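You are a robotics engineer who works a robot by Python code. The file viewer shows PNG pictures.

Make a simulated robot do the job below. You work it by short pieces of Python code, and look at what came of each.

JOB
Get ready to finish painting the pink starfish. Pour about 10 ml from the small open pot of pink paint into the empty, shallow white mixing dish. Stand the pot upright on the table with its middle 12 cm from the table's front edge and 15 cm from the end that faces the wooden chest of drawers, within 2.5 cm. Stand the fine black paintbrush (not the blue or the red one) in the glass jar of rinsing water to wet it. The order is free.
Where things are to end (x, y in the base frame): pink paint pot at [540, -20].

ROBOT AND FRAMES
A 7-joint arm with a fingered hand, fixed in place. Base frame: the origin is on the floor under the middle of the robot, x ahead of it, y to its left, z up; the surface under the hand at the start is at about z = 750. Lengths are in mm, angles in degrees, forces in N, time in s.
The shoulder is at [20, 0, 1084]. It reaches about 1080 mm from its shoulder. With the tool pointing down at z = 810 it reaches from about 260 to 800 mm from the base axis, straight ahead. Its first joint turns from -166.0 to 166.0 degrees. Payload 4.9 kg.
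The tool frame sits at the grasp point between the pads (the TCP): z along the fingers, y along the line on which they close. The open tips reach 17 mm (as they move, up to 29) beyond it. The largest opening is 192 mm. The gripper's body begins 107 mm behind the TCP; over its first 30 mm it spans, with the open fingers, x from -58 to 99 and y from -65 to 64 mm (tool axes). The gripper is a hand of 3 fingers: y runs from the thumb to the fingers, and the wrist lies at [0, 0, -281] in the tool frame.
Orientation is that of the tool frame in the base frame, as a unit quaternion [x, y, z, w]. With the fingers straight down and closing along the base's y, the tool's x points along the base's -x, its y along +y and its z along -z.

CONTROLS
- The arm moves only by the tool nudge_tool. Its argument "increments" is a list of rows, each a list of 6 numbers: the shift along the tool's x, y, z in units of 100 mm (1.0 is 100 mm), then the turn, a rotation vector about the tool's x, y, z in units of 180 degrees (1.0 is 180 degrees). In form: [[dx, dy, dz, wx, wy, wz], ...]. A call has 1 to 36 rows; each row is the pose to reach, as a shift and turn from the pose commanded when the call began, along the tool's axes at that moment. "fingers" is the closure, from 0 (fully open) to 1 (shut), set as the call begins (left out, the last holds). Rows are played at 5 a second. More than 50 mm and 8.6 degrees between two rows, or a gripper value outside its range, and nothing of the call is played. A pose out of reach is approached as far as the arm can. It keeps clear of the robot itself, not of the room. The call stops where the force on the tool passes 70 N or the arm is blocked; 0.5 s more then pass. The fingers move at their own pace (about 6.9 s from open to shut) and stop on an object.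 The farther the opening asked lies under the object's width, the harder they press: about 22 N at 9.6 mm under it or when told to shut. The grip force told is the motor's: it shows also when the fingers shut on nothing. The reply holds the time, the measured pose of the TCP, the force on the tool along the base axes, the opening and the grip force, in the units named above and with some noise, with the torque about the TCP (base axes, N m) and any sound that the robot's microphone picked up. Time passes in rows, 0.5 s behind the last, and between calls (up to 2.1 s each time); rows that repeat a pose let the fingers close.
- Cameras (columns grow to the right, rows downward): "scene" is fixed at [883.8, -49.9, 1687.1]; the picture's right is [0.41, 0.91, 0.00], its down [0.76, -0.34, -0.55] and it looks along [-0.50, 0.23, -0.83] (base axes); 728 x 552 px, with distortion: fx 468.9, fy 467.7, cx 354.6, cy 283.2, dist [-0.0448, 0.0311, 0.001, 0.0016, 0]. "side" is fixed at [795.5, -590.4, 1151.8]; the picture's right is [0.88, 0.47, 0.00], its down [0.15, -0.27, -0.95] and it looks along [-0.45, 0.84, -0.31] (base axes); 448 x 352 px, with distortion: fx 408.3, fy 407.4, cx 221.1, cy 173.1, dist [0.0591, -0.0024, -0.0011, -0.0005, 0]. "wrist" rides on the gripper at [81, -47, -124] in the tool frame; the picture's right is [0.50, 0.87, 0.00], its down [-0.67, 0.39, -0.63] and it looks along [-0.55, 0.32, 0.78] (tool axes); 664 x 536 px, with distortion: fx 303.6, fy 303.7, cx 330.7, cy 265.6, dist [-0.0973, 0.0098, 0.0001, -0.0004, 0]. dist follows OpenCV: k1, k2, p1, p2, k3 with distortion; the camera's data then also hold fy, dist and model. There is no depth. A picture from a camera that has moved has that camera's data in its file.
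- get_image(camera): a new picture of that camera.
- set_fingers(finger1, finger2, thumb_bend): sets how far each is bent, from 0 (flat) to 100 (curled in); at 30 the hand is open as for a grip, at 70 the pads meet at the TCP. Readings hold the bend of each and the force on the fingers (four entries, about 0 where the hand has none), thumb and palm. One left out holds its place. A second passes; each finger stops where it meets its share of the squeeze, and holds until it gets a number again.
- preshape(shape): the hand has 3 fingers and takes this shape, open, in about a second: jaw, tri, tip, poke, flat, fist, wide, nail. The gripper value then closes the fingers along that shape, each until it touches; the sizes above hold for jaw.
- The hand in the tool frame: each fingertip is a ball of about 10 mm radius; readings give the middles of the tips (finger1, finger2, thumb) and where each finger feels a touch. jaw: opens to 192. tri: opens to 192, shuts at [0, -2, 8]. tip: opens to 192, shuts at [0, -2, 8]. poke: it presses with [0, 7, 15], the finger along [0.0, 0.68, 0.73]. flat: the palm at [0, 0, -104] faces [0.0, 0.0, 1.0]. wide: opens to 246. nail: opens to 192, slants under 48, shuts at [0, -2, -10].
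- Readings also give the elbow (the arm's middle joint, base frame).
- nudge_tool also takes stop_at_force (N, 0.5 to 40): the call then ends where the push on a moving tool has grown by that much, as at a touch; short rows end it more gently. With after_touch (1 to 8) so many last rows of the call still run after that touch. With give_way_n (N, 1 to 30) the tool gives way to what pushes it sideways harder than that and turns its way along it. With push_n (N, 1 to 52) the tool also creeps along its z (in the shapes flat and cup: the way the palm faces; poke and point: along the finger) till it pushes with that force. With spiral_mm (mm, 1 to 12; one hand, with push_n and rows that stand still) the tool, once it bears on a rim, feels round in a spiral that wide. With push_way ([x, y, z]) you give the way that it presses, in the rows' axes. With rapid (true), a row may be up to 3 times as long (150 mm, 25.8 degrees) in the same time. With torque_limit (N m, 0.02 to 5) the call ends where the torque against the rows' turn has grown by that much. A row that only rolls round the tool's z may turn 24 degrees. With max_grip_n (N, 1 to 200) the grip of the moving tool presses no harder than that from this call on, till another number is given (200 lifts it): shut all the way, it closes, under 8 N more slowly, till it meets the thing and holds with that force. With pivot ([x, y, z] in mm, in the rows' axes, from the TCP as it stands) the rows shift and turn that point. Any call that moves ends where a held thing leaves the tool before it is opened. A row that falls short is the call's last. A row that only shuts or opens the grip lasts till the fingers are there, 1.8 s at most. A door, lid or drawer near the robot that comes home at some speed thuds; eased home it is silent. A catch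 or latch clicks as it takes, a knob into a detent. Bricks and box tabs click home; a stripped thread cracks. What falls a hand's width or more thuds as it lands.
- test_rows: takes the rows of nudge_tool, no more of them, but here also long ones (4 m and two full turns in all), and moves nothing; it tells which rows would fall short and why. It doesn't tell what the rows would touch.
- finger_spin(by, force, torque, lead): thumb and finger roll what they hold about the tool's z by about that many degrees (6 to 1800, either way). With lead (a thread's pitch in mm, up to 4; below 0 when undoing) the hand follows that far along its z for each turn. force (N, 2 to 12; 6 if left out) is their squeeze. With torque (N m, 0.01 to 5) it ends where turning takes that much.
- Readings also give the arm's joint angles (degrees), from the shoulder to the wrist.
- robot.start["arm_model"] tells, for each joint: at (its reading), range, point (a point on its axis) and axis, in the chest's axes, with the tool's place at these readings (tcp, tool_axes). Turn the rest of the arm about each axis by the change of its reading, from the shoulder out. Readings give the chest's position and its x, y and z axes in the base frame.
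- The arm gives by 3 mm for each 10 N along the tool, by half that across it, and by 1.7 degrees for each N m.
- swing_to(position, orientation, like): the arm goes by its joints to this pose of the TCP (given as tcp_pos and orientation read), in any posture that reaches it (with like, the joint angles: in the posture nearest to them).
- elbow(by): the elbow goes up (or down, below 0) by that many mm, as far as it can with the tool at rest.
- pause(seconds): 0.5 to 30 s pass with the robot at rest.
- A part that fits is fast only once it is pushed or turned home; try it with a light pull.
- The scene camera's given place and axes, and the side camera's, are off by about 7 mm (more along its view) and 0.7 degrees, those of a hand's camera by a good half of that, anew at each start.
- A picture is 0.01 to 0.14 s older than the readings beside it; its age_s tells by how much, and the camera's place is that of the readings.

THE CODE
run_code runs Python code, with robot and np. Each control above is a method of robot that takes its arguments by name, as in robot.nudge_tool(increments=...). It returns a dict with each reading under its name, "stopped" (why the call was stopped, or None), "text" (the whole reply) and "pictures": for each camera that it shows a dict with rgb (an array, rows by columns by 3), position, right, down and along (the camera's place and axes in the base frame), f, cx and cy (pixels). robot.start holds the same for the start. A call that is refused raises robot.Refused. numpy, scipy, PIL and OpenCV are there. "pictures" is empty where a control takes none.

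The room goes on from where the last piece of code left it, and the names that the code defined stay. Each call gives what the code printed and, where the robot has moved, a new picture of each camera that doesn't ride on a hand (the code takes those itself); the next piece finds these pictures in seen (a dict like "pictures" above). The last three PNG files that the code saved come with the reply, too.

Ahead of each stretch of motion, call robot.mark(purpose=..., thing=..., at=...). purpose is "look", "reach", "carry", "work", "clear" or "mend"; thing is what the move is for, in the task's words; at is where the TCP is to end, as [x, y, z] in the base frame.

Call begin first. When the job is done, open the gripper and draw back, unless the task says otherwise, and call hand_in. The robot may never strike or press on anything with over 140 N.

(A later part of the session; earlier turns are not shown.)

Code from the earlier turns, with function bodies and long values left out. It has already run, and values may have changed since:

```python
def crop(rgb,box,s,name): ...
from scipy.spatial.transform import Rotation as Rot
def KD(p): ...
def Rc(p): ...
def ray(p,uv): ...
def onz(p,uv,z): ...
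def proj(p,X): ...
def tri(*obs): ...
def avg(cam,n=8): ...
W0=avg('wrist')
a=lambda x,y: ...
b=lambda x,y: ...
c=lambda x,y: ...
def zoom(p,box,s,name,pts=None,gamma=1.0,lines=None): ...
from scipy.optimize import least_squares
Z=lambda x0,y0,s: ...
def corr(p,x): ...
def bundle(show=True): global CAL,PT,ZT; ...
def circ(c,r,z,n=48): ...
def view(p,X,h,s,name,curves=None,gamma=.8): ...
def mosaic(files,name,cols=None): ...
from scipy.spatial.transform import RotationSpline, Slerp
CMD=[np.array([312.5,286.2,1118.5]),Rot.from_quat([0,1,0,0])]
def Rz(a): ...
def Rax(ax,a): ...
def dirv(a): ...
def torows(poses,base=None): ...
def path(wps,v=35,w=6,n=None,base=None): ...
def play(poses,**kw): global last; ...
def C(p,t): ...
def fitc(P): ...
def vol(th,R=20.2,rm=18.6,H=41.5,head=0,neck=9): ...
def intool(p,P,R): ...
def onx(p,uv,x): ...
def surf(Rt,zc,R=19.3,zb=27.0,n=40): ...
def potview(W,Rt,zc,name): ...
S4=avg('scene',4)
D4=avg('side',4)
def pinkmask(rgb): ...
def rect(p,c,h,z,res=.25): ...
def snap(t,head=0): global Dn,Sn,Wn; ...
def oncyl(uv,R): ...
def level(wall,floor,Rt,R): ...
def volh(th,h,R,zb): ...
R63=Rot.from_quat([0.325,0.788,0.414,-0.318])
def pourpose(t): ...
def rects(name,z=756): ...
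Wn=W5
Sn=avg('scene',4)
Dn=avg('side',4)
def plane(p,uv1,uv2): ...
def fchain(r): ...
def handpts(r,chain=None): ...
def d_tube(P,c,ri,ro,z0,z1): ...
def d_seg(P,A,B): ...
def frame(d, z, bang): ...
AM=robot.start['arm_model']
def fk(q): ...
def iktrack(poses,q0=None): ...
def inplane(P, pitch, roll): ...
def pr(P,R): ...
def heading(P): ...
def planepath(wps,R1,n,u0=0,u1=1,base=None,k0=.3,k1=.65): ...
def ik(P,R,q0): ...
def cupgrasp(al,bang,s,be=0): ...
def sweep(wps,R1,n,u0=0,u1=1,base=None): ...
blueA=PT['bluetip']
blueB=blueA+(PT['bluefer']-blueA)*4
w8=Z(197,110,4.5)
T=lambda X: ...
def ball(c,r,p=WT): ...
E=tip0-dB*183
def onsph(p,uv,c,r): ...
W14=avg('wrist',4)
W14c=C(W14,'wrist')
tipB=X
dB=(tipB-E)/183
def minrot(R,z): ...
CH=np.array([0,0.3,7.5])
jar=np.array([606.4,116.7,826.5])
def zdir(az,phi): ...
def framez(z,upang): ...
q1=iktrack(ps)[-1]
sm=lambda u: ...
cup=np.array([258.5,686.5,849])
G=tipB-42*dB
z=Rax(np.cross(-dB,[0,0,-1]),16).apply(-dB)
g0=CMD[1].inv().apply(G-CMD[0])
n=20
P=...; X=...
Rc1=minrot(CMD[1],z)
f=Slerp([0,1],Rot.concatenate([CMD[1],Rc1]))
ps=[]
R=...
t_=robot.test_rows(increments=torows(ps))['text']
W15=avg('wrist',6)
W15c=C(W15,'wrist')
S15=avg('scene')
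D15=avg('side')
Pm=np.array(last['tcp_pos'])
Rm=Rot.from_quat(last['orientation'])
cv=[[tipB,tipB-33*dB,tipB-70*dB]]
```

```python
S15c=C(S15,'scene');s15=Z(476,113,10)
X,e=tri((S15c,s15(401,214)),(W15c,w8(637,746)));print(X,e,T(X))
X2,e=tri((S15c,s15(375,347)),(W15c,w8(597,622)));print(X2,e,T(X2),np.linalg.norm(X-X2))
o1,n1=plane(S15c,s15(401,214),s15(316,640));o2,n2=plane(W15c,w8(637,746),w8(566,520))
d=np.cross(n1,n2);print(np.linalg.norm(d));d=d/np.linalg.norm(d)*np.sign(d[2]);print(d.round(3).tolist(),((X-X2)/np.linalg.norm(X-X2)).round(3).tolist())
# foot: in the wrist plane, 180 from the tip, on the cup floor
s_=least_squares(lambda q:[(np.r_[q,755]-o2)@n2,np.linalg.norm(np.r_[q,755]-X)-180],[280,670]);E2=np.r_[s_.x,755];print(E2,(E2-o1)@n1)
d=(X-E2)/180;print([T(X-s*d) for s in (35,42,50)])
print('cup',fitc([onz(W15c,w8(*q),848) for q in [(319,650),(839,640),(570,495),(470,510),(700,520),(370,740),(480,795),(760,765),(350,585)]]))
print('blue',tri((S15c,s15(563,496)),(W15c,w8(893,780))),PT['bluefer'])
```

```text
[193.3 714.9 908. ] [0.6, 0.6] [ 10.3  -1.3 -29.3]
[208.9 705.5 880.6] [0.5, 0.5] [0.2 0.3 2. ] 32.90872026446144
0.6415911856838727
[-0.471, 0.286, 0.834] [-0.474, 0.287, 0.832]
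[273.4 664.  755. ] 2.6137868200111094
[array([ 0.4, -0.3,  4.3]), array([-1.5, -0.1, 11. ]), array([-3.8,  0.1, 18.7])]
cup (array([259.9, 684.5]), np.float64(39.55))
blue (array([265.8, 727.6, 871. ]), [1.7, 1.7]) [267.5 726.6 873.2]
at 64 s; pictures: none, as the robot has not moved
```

```python
tipB=X;E=np.array([275.5,664,756.]);dB=(tipB-E)/np.linalg.norm(tipB-E);Lb=np.linalg.norm(tipB-E)
Rc1=CMD[1];Pa=tipB-43*dB-Rc1.apply(CH);Pu=E-Rc1.apply([0,0,Lb-43])-Rc1.apply(CH)
robot.mark(purpose='reach',thing='fine black paintbrush',at=Pu.tolist())
p1=path([(Pa,Rc1)],n=6);p2=path([((Pa+Pu)/2+[0,0,1.4],Rc1),(Pu,Rc1)],n=8,base=(Pa,Rc1))
r=play(p1+p2,fingers=0.965,max_grip_n=10)
W16=avg('wrist',4);zoom(W16,(217,130,437,350),3.2,'t0.bmp',gamma=.7)
r=play([tuple(CMD)],fingers=1.0,max_grip_n=8)
W17=avg('wrist',4);zoom(W17,(217,130,437,350),3.2,'t1.bmp',gamma=.7);mosaic(['t0.bmp','t1.bmp'],'a.png')
S17=avg('scene');D17=avg('side');cv=[[CMD[0]+Rc1.apply([0,0,k]) for k in(-35.5,7.5,50,100)]]
print(view(C(S17,'scene'),G,36,10,'t0.bmp',cv),view(C(D17,'side'),G,36,10,'t1.bmp',cv));mosaic(['t0.bmp','t1.bmp'],'b.png')
```

```text
time: 68.2
tcp_pos: [237.1, 679.4, 895.4]
orientation: [0.411, 0.901, 0.011, 0.139]
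force: [-0.4, -0.2, 1.9]
wrist_torque: [-0.03, 0.03, 0.0]
finger_gap: 8.8
finger_force: 3.4
shape: jaw
bend: [71.0, 70.0, 68.0]
finger forces: [1.3, 1.9, 0.1, 0.1, 1.9, 0.0]
fingertips: [[8.9, 3.9, 6.4], [-10.5, 4.8, 6.4], [0.1, -12.1, 6.1]]
touch: [[1.8, 0.0, 5.5], [-2.8, 0.1, 8.1], [-1.1, -4.0, 7.3]]
joint angles: [-83.6, 49.1, 5.3, 58.6, -16.3, 71.7, 48.4]
elbow: [54.5, 305.4, 1272.7]
joints allow a turn about the tool's z of: [120.0, -220.0]
chest position: [-0.1, 0.2, 1083.6]
chest axes: [[1.0, 0.0, 0.0], [0.0, 1.0, -0.0001], [0.0, 0.0001, 1.0]]
rows 14 err [-0.8  0.6  0.6] 0.55
time: 68.7
tcp_pos: [237.2, 679.4, 895.4]
orientation: [0.411, 0.901, 0.01, 0.138]
force: [-0.2, 0.3, 2.6]
mean force: [-0.89, 0.38, 1.66]
wrist_torque: [0.0, 0.02, 0.02]
finger_gap: 8.3
finger_force: 5.8
shape: jaw
bend: [71.0, 70.0, 68.0]
finger forces: [2.7, 3.4, 0.1, 0.0, 3.5, 0.0]
fingertips: [[7.7, 3.9, 6.1], [-10.5, 4.8, 6.4], [-0.2, -11.2, 5.5]]
touch: [[0.6, -0.1, 5.7], [-4.6, 0.4, 8.0], [-0.8, -4.5, 6.8]]
joint angles: [-83.6, 49.1, 5.3, 58.5, -16.3, 71.8, 48.4]
elbow: [54.5, 305.4, 1272.7]
joints allow a turn about the tool's z of: [120.0, -220.0]
chest position: [-0.1, 0.2, 1083.6]
chest axes: [[1.0, 0.0, 0.0], [0.0, 1.0, -0.0001], [0.0, 0.0001, 1.0]]
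rows 1 err [-0.7  0.6  0.6] 0.5
(np.int64(476), np.int64(113), 10) (np.int64(212), np.int64(89), 10)
at 69 s; pictures: scene, side, a.png, b.png
```

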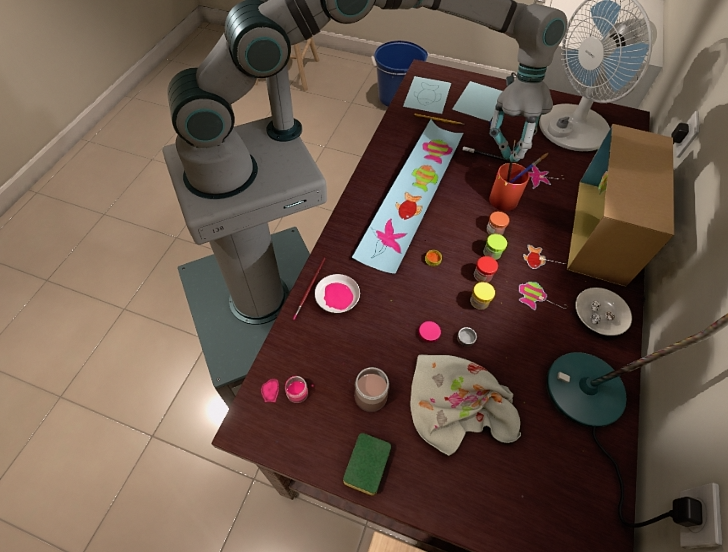

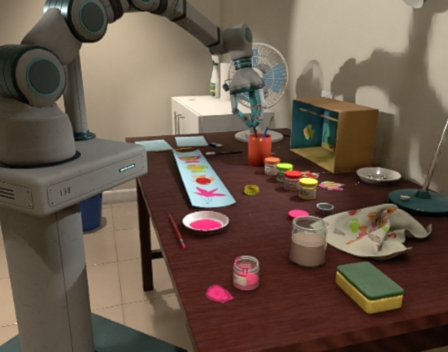

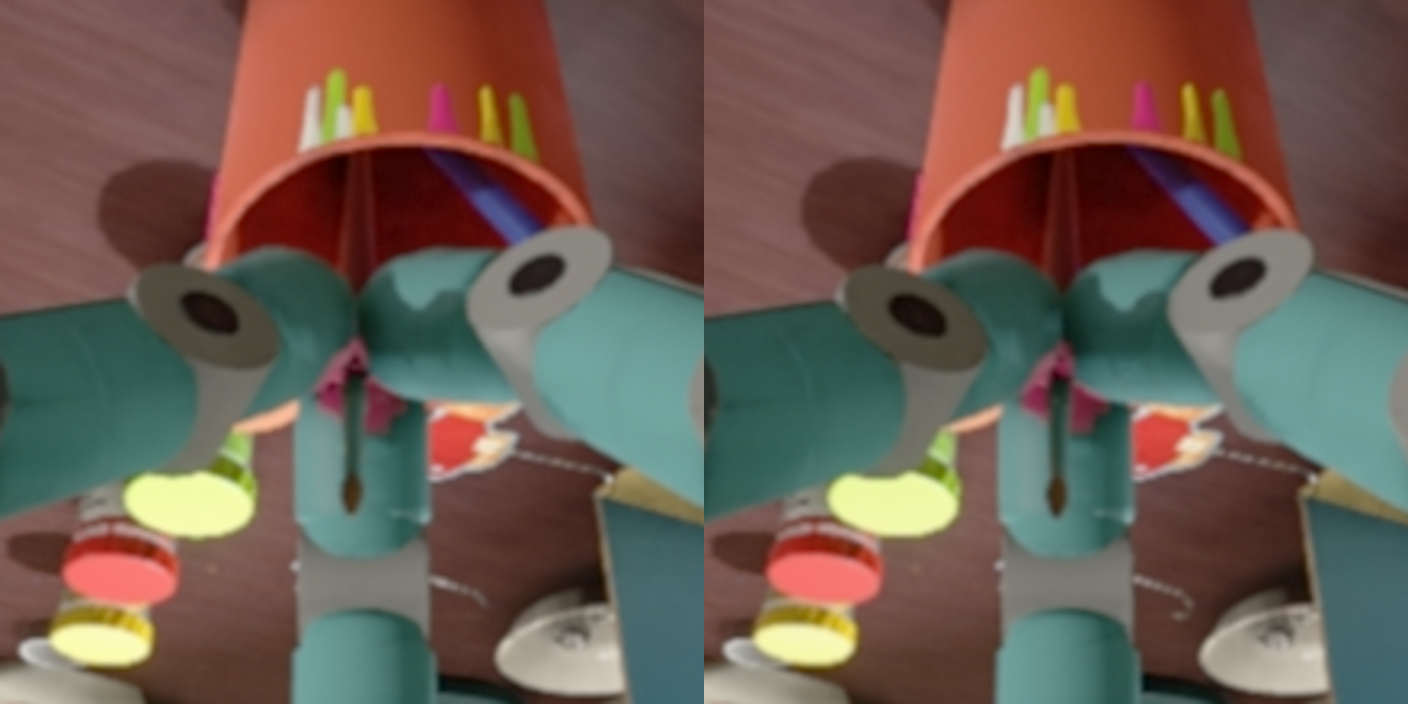

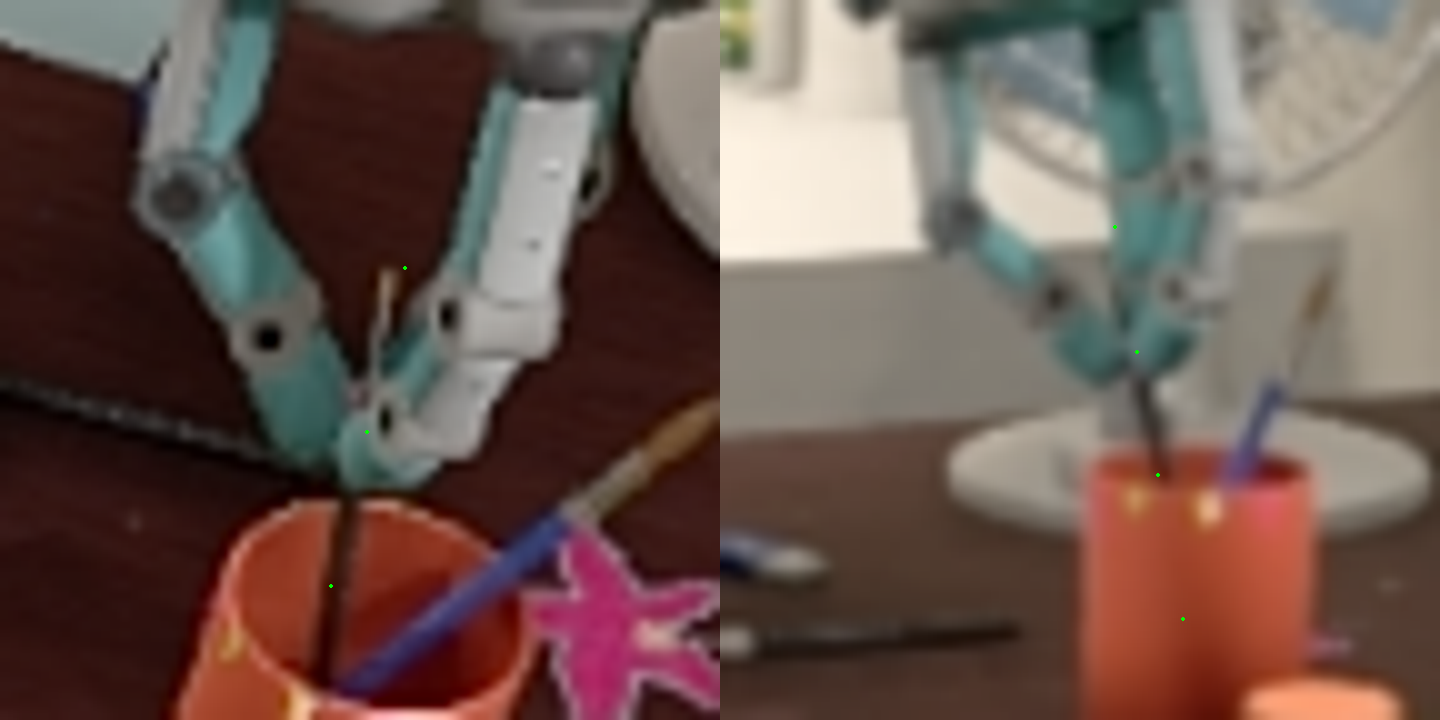

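```python
az=-72;Rj=framez(zdir(az,8),-90)
jar=np.array([606.4,116.8,826.5]);Pj=jar+30*dirv(az)+[0,0,2.5]-Rj.apply([0,0,82.5]);print(Pj,Pj+Rj.apply([0,0,-281]))
robot.mark(purpose='carry',thing='fine black paintbrush',at=Pj.tolist())
Pl=CMD[0]+[-14,2,80];Rl=minrot(CMD[1],[.2,-.08,-.98])
ps=path([(Pl,Rl)],n=8);t_=robot.test_rows(increments=torows(ps))['text'];print(t_);assert t_.startswith('every')
r=play(ps)
W18=avg('wrist',4);zoom(W17,(217,130,437,350),3.2,'t0.bmp',gamma=.7);zoom(W18,(217,130,437,350),3.2,'t1.bmp',gamma=.7);mosaic(['t0.bmp','t1.bmp'],'a.png')
wc=np.array([351.2,175.2,808.2])+R63.apply([0,0,-281]);D4c=C(D4,'side');S4c=C(S4,'scene')
view(D4c,wc,80,4,'t0.bmp',[ball(wc,50,D4c),ball(wc,70,D4c)]);view(S4c,wc,80,4,'t1.bmp',[ball(wc,50,S4c),ball(wc,70,S4c)]);mosaic(['t0.bmp','t1.bmp'],'b.png')
cv=[circ(jar,30,826.5,24),circ(jar,33,750.5,24)]
view(C(S17,'scene'),jar-[0,0,35],32,8,'t0.bmp',cv);view(C(D17,'side'),jar-[0,0,35],32,8,'t1.bmp',cv);view(C(W0,'wrist'),jar-[0,0,35],43,6,'t2.bmp',cv);mosaic(['t0.bmp','t1.bmp','t2.bmp'],'c.png')
```

```text
[590.4 166.  840.5] [504.4 430.6 879.6]
every row is in reach
fingertips at the last pose, as now bent (base frame): [[223.0, 689.0, 968.0], [235.0, 676.0, 972.0], [217.0, 673.0, 969.0]]
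time: 70.7
tcp_pos: [223.3, 679.6, 976.0]
orientation: [0.414, 0.904, 0.005, 0.108]
force: [0.3, -0.5, 0.2]
wrist_torque: [-0.02, -0.03, -0.01]
finger_gap: 7.9
finger_force: 5.9
shape: jaw
bend: [71.0, 70.0, 68.0]
finger forces: [2.3, 2.9, 0.0, 0.0, 3.2, 0.0]
fingertips: [[7.7, 3.9, 6.1], [-10.2, 4.7, 7.3], [0.2, -12.2, 5.8]]
touch: [[0.5, 0.2, 5.6], [-3.4, -0.9, 7.5], [-0.8, -3.6, 6.5]]
joint angles: [-83.4, 46.5, 1.9, 55.4, -12.1, 79.7, 45.1]
elbow: [54.6, 288.9, 1298.7]
joints allow a turn about the tool's z of: [120.0, -210.0]
chest position: [-0.1, 0.3, 1083.6]
chest axes: [[1.0, 0.0, 0.0], [0.0, 1.0, -0.0001], [0.0, 0.0001, 1.0]]
rows 8 err [-0.6 -1.2  1.2] 0.04
at 71 s; pictures: scene, side, a.png, b.png, c.png
```

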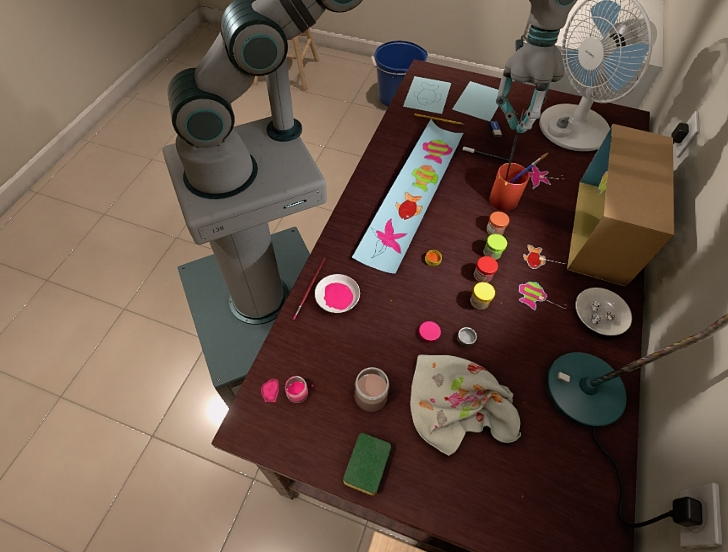

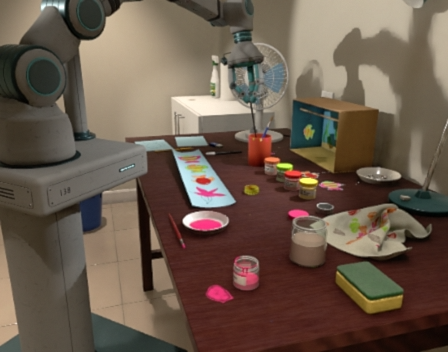

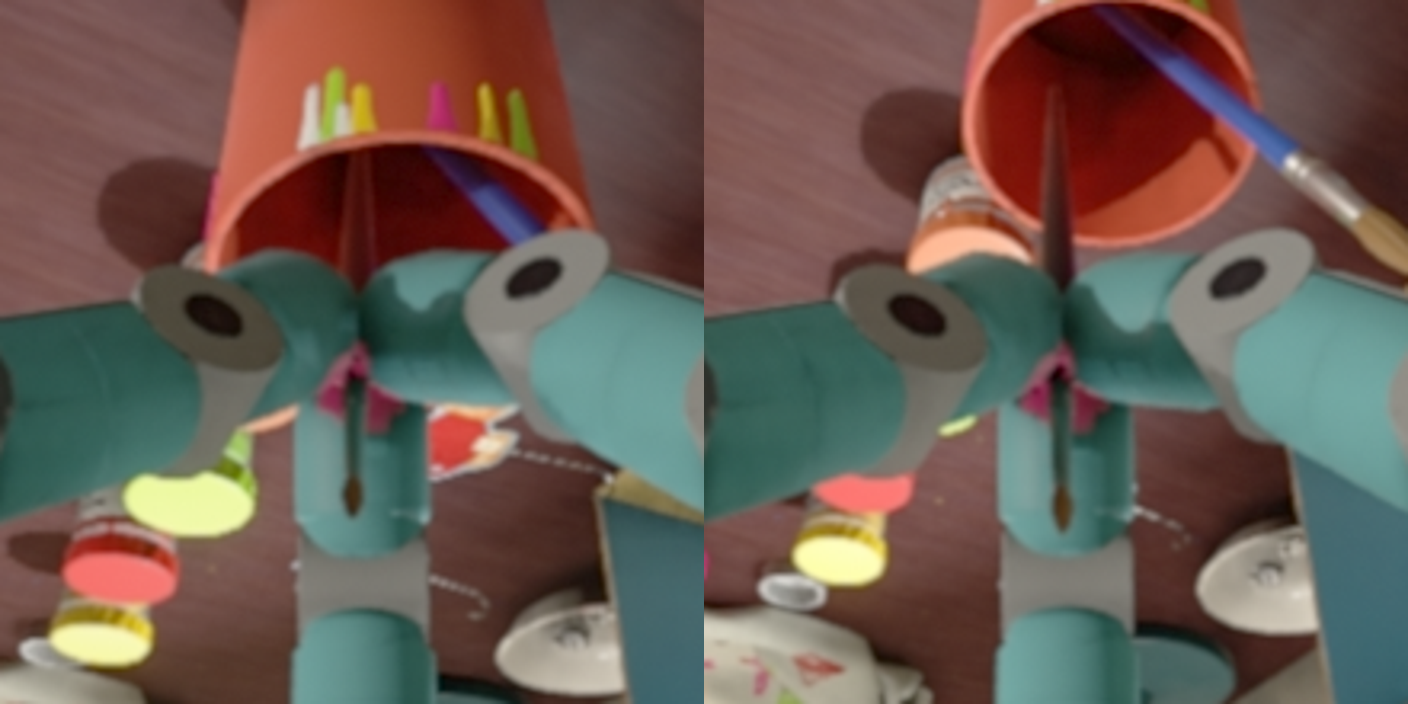

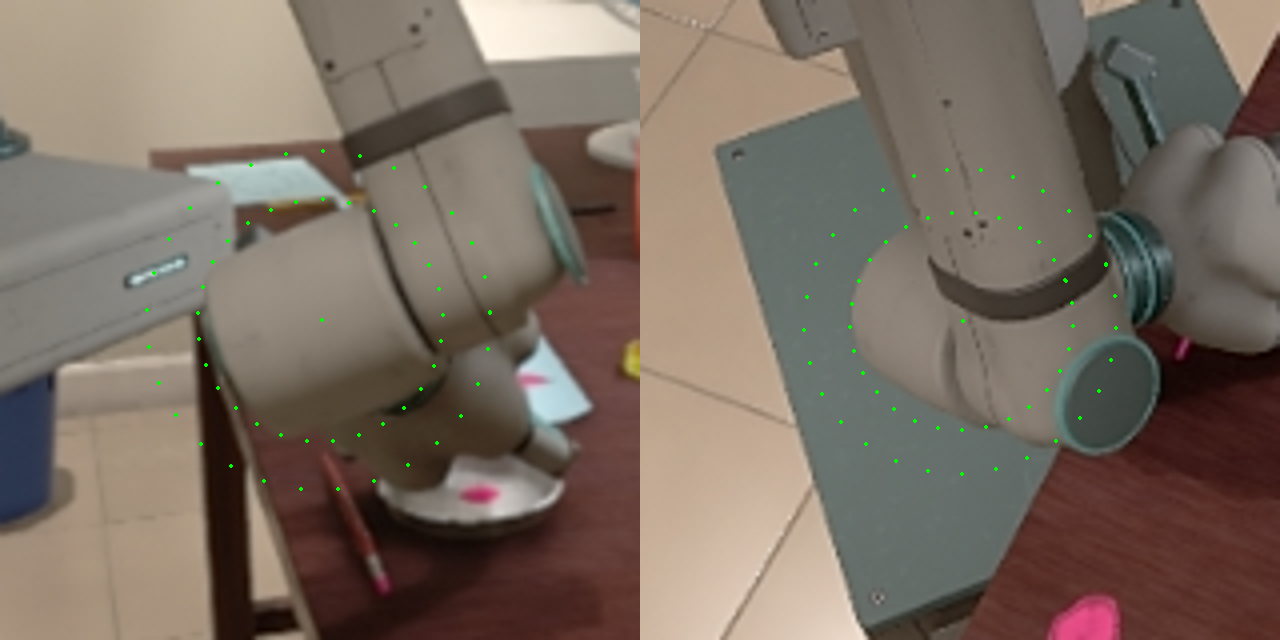

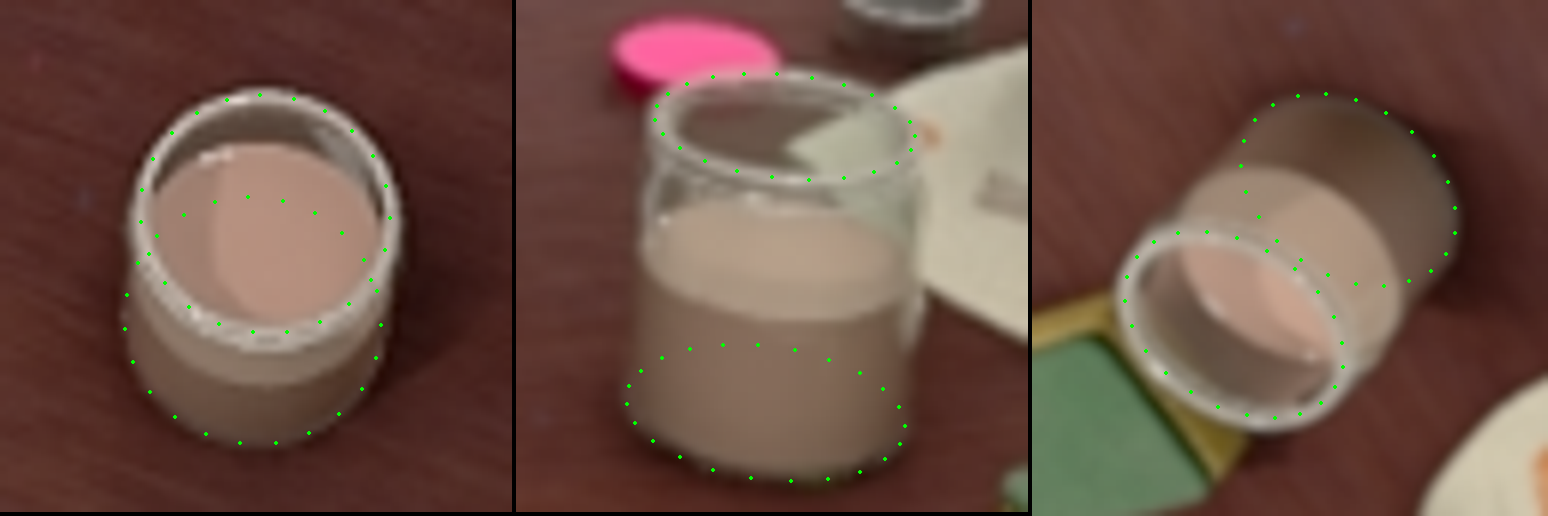

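```python
POTS={'yellow':(507,446,24,797),'red':(448,493,24,797),'green':(401,551,24,797),'orange':(342,598,24,797),'cup':(266,680,42,850),'jar':(606.4,116.8,34,827.5),'pink':(540,-20,23,796),'dish':(358,149,53,766),'cap':(388,387,20,766),'lid':(529,299,24,762),'tin':(576,366,20,765),'cloth':(700,290,115,800),'sponge':(735,45,66,783),'table':(0,0,5000,750.5)}
def armpts(q):
    P,R,J=fk(q);w=J[5];a5=J[4]-J[3];ax=np.zeros(3)
    Rr=Rot.identity()
    for i in range(5): Rr=Rr*Rax(AM['axis'][i],q[i]-AM['at'][i])
    ax=Rr.apply(AM['axis'][5]);fw=w+68*ax
    return np.array([[*(w+ax*k),50] for k in (-8,15,40,60,76)]+[[*(fw+(J[4]-fw)*k),44] for k in (.1,.2,.35,.5)])
def clear(poses,r=12,q0=None,brush=None,skip=()):
    Q=iktrack(poses,q0);H=handpts(r)[:-1];res={}
    if brush is not None: H=np.vstack([H,[[0,0,k,3] for k in np.linspace(20,brush,14)]])
    for i,((P,R),q) in enumerate(zip(poses,Q)):
        X=np.vstack([np.c_[P+R.apply(H[:,:3]),H[:,3]],armpts(q)])
        for k,(x,y,rr,zt) in POTS.items():
            d=(d_tube(X[:,:3],np.array([x,y]),0,rr,0,zt)-X[:,3]).min()
            if k not in res or d<res[k][0]: res[k]=(round(float(d),1),i)
    print({k:v for k,v in res.items() if v[0]<45});return Q
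print(armpts(np.array([4.9,17.0,40.5,95.4,60.4,74.5,-93.8]))[[0,4]])
for az,phi in [(-72,8),(-68,10),(-62,10),(-68,12)]:
    Rj=framez(zdir(az,phi),-90);Pj=jar+30*dirv(az)+[0,0,3]-Rj.apply([0,0,82.5]);Pjh=Pj+[0,0,16]-6*dirv(az)
    ps=sweep([[222,672,1008],[262,612,1022],[400,430,990],[540,245,905],Pjh],Rj,30,u0=.14,u1=.97)
    print(az,phi);Q=clear(ps+[(Pj,Rj)],brush=146);print(Q[[5,10,15,20,25,-1]].round().tolist());print(robot.test_rows(increments=torows(ps+[(Pj,Rj)]))['text'].split('\n')[0])
print([ (P+R.apply([0,0,146])).round().tolist() for P,R in ps[:9]])
```

```text
[[410.2 -71.2 933.3  50. ]
 [478.5 -35.4 966.6  50. ]]
-72 8
{'yellow': (16.2, 30), 'red': (22.4, 30), 'cup': (-3.0, 0), 'jar': (-1.2, 30), 'cap': (37.3, 30), 'lid': (37.9, 30), 'cloth': (1.5, 30), 'table': (44.0, 30)}
[[-81.0, 39.0, 2.0, 62.0, -12.0, 81.0, 42.0], [-71.0, 34.0, 4.0, 69.0, -13.0, 88.0, 22.0], [-63.0, 42.0, 5.0, 67.0, -23.0, 100.0, -1.0], [-55.0, 50.0, 9.0, 70.0, -41.0, 102.0, -21.0], [-47.0, 56.0, 14.0, 74.0, -59.0, 98.0, -28.0], [-44.0, 59.0, 15.0, 74.0, -63.0, 96.0, -28.0]]
every row is in reach
-68 10
{'yellow': (39.4, 30), 'red': (44.9, 30), 'cup': (-3.0, 0), 'jar': (-1.3, 30), 'cap': (43.9, 30), 'cloth': (6.2, 30), 'sponge': (42.8, 30)}
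[[-81.0, 39.0, 2.0, 62.0, -12.0, 81.0, 42.0], [-71.0, 34.0, 4.0, 70.0, -13.0, 87.0, 22.0], [-63.0, 41.0, 6.0, 69.0, -24.0, 98.0, -2.0], [-56.0, 47.0, 10.0, 73.0, -42.0, 98.0, -21.0], [-48.0, 51.0, 15.0, 79.0, -60.0, 94.0, -27.0], [-45.0, 54.0, 17.0, 80.0, -65.0, 92.0, -27.0]]
every row is in reach
-62 10
{'cup': (-3.0, 0), 'jar': (-1.3, 30), 'cloth': (6.2, 30), 'sponge': (37.6, 30)}
[[-81.0, 39.0, 2.0, 62.0, -12.0, 81.0, 42.0], [-72.0, 34.0, 4.0, 70.0, -14.0, 87.0, 22.0], [-64.0, 39.0, 6.0, 71.0, -26.0, 96.0, -2.0], [-57.0, 44.0, 11.0, 77.0, -45.0, 95.0, -20.0], [-48.0, 47.0, 18.0, 86.0, -65.0, 90.0, -25.0], [-45.0, 49.0, 19.0, 86.0, -70.0, 88.0, -24.0]]
every row is in reach
-68 12
{'cup': (-3.0, 0), 'jar': (-1.5, 30), 'cloth': (10.9, 30), 'sponge': (41.2, 30)}
[[-81.0, 38.0, 2.0, 62.0, -12.0, 81.0, 42.0], [-71.0, 34.0, 4.0, 70.0, -13.0, 87.0, 22.0], [-63.0, 40.0, 6.0, 70.0, -23.0, 97.0, -2.0], [-56.0, 46.0, 10.0, 74.0, -41.0, 97.0, -21.0], [-47.0, 50.0, 16.0, 80.0, -60.0, 92.0, -28.0], [-45.0, 53.0, 17.0, 81.0, -64.0, 90.0, -27.0]]
every row is in reach
[[253.0, 669.0, 833.0], [252.0, 669.0, 838.0], [252.0, 667.0, 849.0], [251.0, 662.0, 863.0], [255.0, 650.0, 871.0], [271.0, 624.0, 877.0], [289.0, 594.0, 880.0], [305.0, 565.0, 879.0], [320.0, 535.0, 878.0]]
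at 71 s; pictures: scene, side
```

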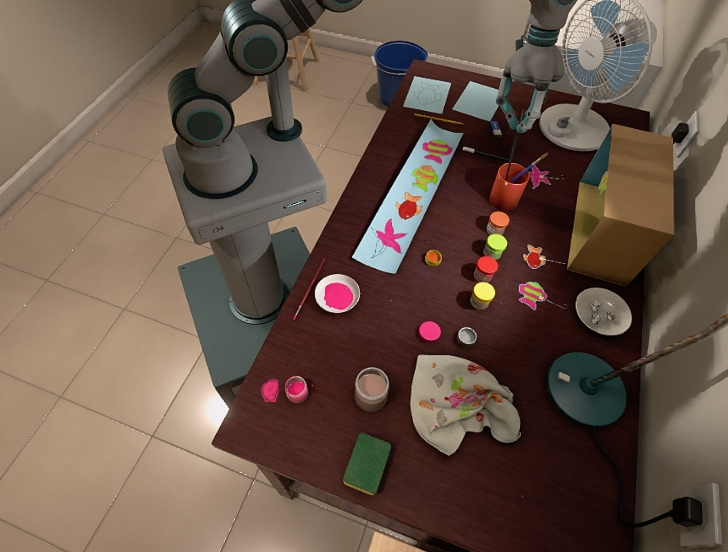

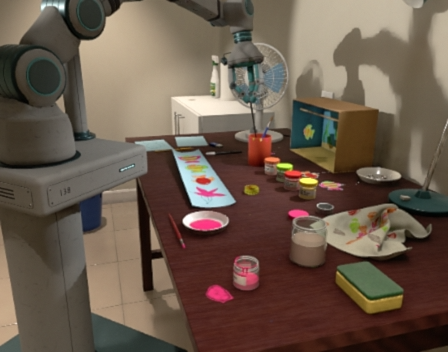

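```python
az=-68;phi=8
Rj=framez(zdir(az,phi),-90);Pj=jar+30*dirv(az)+[0,0,3]-Rj.apply([-1,-1,82.5]);Pjh=Pj+[0,0,17]-5*dirv(az)
ps=sweep([[222,672,1008],[262,612,1022],[400,430,990],[540,245,905],Pjh],Rj,30,u0=.14,u1=.97)
clear(ps[6:]+[(Pj,Rj)],brush=146)
Rk=framez(zdir(az+180,20),30);Pk=jar+dirv(az)*66+[0,0,6]
t_=robot.test_rows(increments=torows(ps+[(Pj,Rj),(jar+[0,0,70],minrot(Rj,[0,0,-1])),(Pk+40*dirv(az)+[0,0,15],Rk),(Pk,Rk)]))['text'];print(t_)
assert t_.startswith('every')
r=play(ps)
def look(X,cv=None,hs=45):
    global Wn,Sn,Dn,Pm,Rm
    Wn=C(avg('wrist',6),'wrist');Sn=C(avg('scene',6),'scene');Dn=C(avg('side',6),'side');Pm=np.array(last['tcp_pos']);Rm=Rot.from_quat(last['orientation'])
    zoom(Wn,(197,110,457,370),4.5,'a.png',pts=None if cv is None else np.vstack([proj(Wn,q) for q in cv]),gamma=.8)
    b1=view(Sn,X,hs,8,'t0.bmp',cv);b2=view(Dn,X,hs,8,'t1.bmp',cv);mosaic(['t0.bmp','t1.bmp'],'b.png')
    global zs,zd
    zs=Z(*b1);zd=Z(b2[0]-2*hs,b2[1],8)
look(jar,[circ(jar,30,826.5,16)],hs=55)
```

```text
{'yellow': (28.7, 24), 'red': (35.7, 24), 'jar': (-1.8, 24), 'cap': (30.9, 24), 'lid': (36.9, 24), 'cloth': (0.5, 24), 'sponge': (44.3, 24)}
every row is in reach
fingertips at the last pose, as now bent (base frame): [[627.0, 63.0, 839.0], [638.0, 63.0, 825.0], [620.0, 55.0, 825.0]]
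time: 76.8
tcp_pos: [584.4, 169.7, 856.4]
orientation: [-0.142, 0.741, -0.644, 0.127]
force: [0.5, -0.3, 0.3]
wrist_torque: [0.02, 0.02, -0.01]
finger_gap: 7.6
finger_force: 5.6
shape: jaw
bend: [71.0, 70.0, 68.0]
finger forces: [2.4, 3.4, 0.1, 0.0, 4.0, 0.1]
fingertips: [[9.0, 4.0, 5.9], [-10.1, 3.9, 6.5], [0.3, -12.1, 7.4]]
touch: [[1.1, 0.4, 5.5], [-2.7, -0.6, 7.9], [-0.7, -4.3, 6.2]]
joint angles: [-45.5, 53.2, 18.7, 78.1, -65.6, 94.4, -27.0]
elbow: [252.3, 234.0, 1209.3]
joints allow a turn about the tool's z of: [200.0, -140.0]
chest position: [-0.0, 0.2, 1083.6]
chest axes: [[1.0, 0.0, -0.0001], [0.0, 1.0, -0.0001], [0.0001, 0.0001, 1.0]]
rows 30 err [ 0.2  0.6 -0.6] 0.31
at 77 s; pictures: scene, side, a.png, b.png
```

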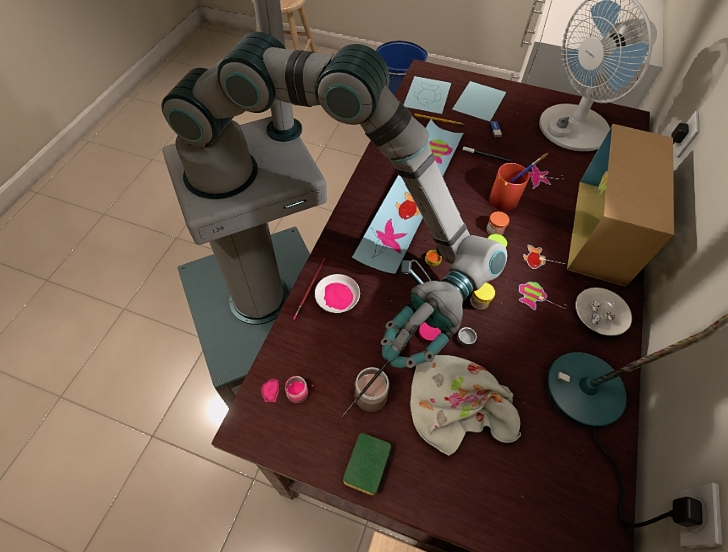

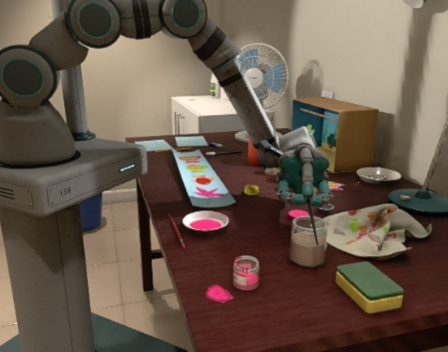

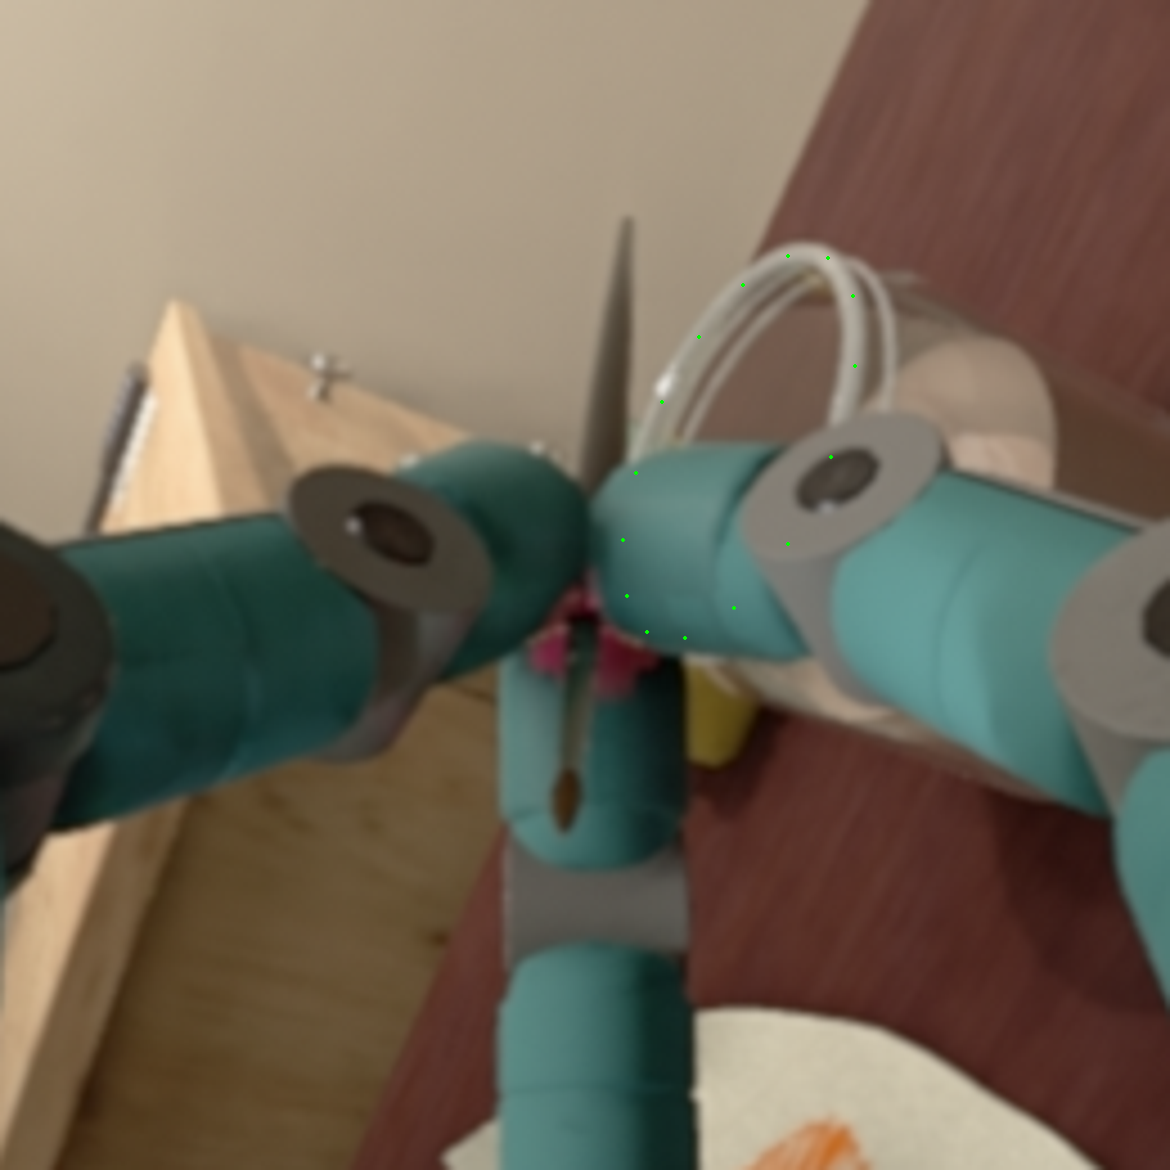

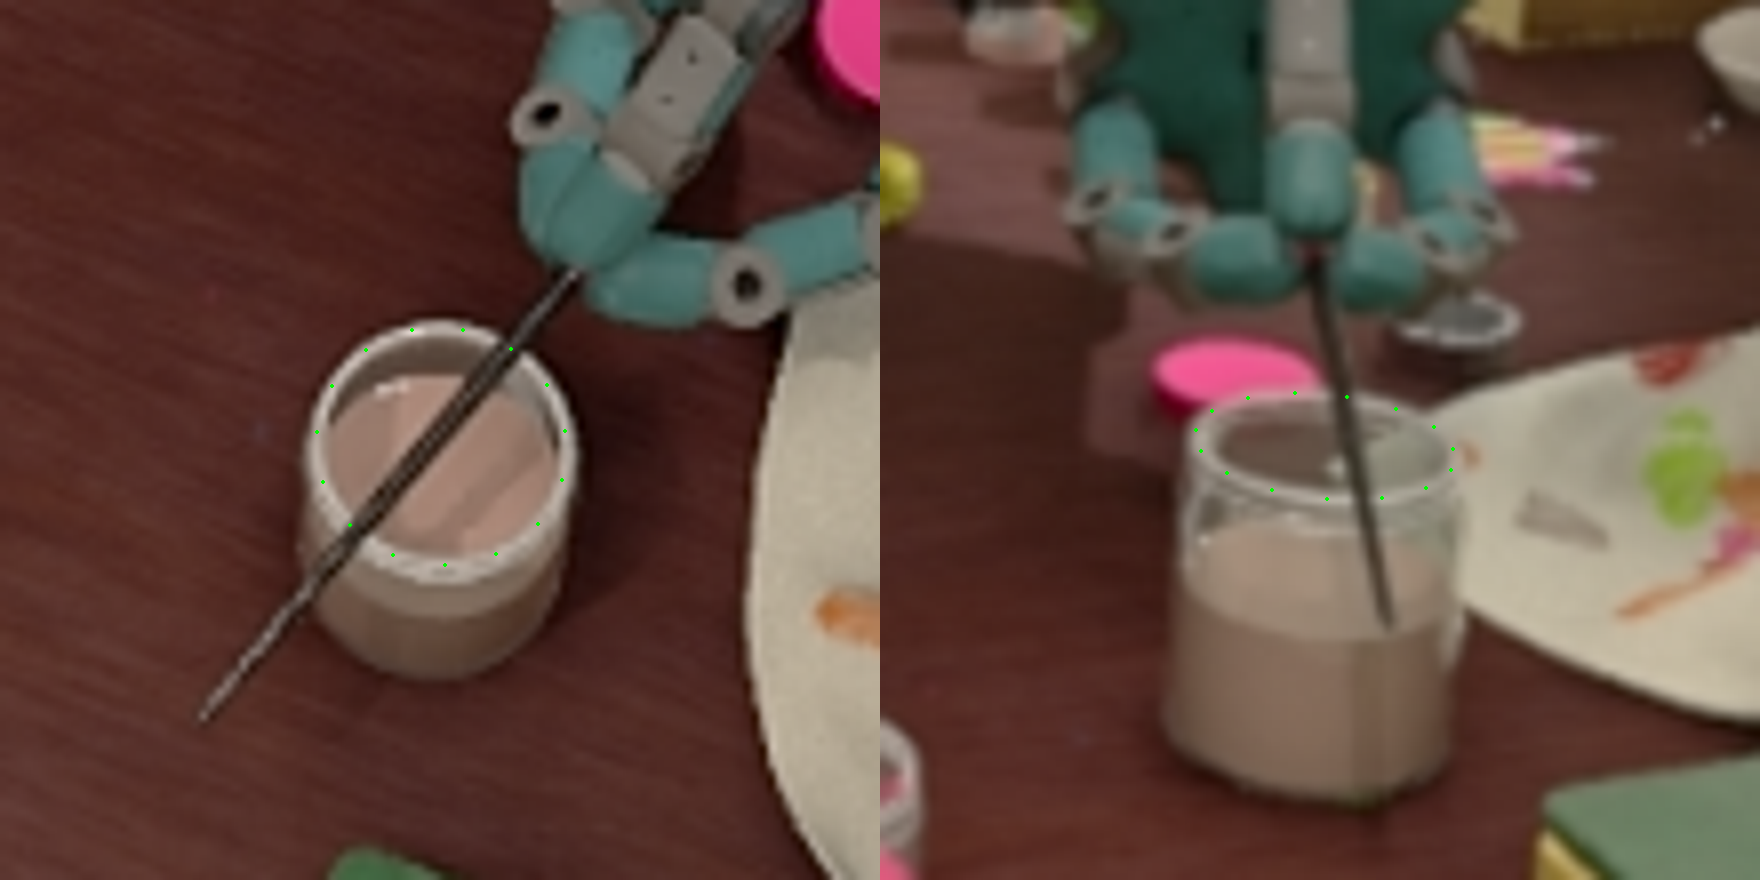

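```python
En,e=tri((Sn,zs(201,720)),(Dn,zd(1389,628)),(Wn,w8(628,215)));print(En,e,T(En))
G=Pm+Rm.apply([-.7,-1.3,6.5]);h=(En-G)/np.linalg.norm(En-G);print(G,np.linalg.norm(En-G),np.degrees(np.arcsin(h[2])),np.degrees(np.arctan2(h[1],h[0])))
o,v=ray(Wn,w8(563,833));s_=np.linalg.lstsq(np.c_[v,h],G-o,rcond=None)[0];print('tip behind grip',s_[1])
print(proj(Dn,G),zd(1309,250),proj(Sn,G+h*20),zs(560,288))
jr=[w8(*q) for q in [(655,430),(668,385),(700,332),(745,282),(800,252),(835,265),(853,310),(850,380)]]
for z in (824,826,828): print(z,fitc([onz(Wn,q,z) for q in jr]))
```

```text
[644.   35.9 826.4] [1.3, 1.3, 1.4] [ -5.1   9.5 149.1]
[587.5 163.8 856.8] 143.0746463837901 -12.26588149980159 -66.17936948674317
tip behind grip 40.25828116710498
[[307.6 197.5]] (np.float64(307.125), np.float64(197.75)) [[383.5 366.1]] (np.float64(386.5), np.float64(362.5))
824 (array([609.6, 111.5]), np.float64(29.65))
826 (array([606.6, 114.4]), np.float64(28.99))
828 (array([603.5, 117.4]), np.float64(28.33))
at 77 s; pictures: none, as the robot has not moved
```

```python
jar=np.array([606.3,116.0,826.3]);azb=-66.2
Rj=framez(zdir(az,7),-90);Gj=jar-46.5*dirv(azb)+[0,0,11.8];Pj=Gj-Rj.apply([-.7,-1.3,6.5])+[0,-.4,.5]
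clear([(Pj,Rj)],r=12);clear([(Pj,Rj)],r=23)
robot.mark(purpose='carry',thing='fine black paintbrush',at=Pj.tolist())
r=play(path([(Pj,Rj)],n=7))
look(jar,[circ(jar,30,826.5,16)],hs=55)
```

```text
{'yellow': (23.1, 0), 'red': (31.9, 0), 'jar': (2.5, 0), 'cap': (24.1, 0), 'lid': (32.4, 0), 'cloth': (-2.3, 0), 'table': (38.9, 0)}
{'yellow': (23.1, 0), 'red': (31.9, 0), 'jar': (5.1, 0), 'cap': (24.1, 0), 'lid': (32.4, 0), 'cloth': (-4.6, 0), 'table': (38.9, 0)}
time: 78.5
tcp_pos: [584.3, 163.4, 839.5]
orientation: [-0.142, 0.734, -0.652, 0.126]
force: [0.3, -0.3, 0.1]
wrist_torque: [0.0, 0.03, 0.0]
finger_gap: 7.6
finger_force: 5.8
shape: jaw
bend: [71.0, 70.0, 68.0]
finger forces: [2.4, 3.3, 0.0, 0.0, 4.3, 0.0]
fingertips: [[9.0, 4.0, 5.9], [-10.1, 3.9, 6.5], [0.3, -12.1, 7.4]]
touch: [[1.0, -0.1, 6.1], [-3.3, 0.2, 6.9], [-1.2, -3.8, 7.7]]
joint angles: [-45.2, 55.7, 19.1, 76.8, -66.2, 94.6, -26.0]
elbow: [256.5, 237.0, 1194.4]
joints allow a turn about the tool's z of: [200.0, -140.0]
chest position: [-0.0, 0.2, 1083.6]
chest axes: [[1.0, 0.0, -0.0001], [0.0, 1.0, -0.0001], [0.0001, 0.0001, 1.0]]
rows 7 err [-0.1 -0.6  1.4] 0.25
at 79 s; pictures: scene, side, a.png, b.png
```

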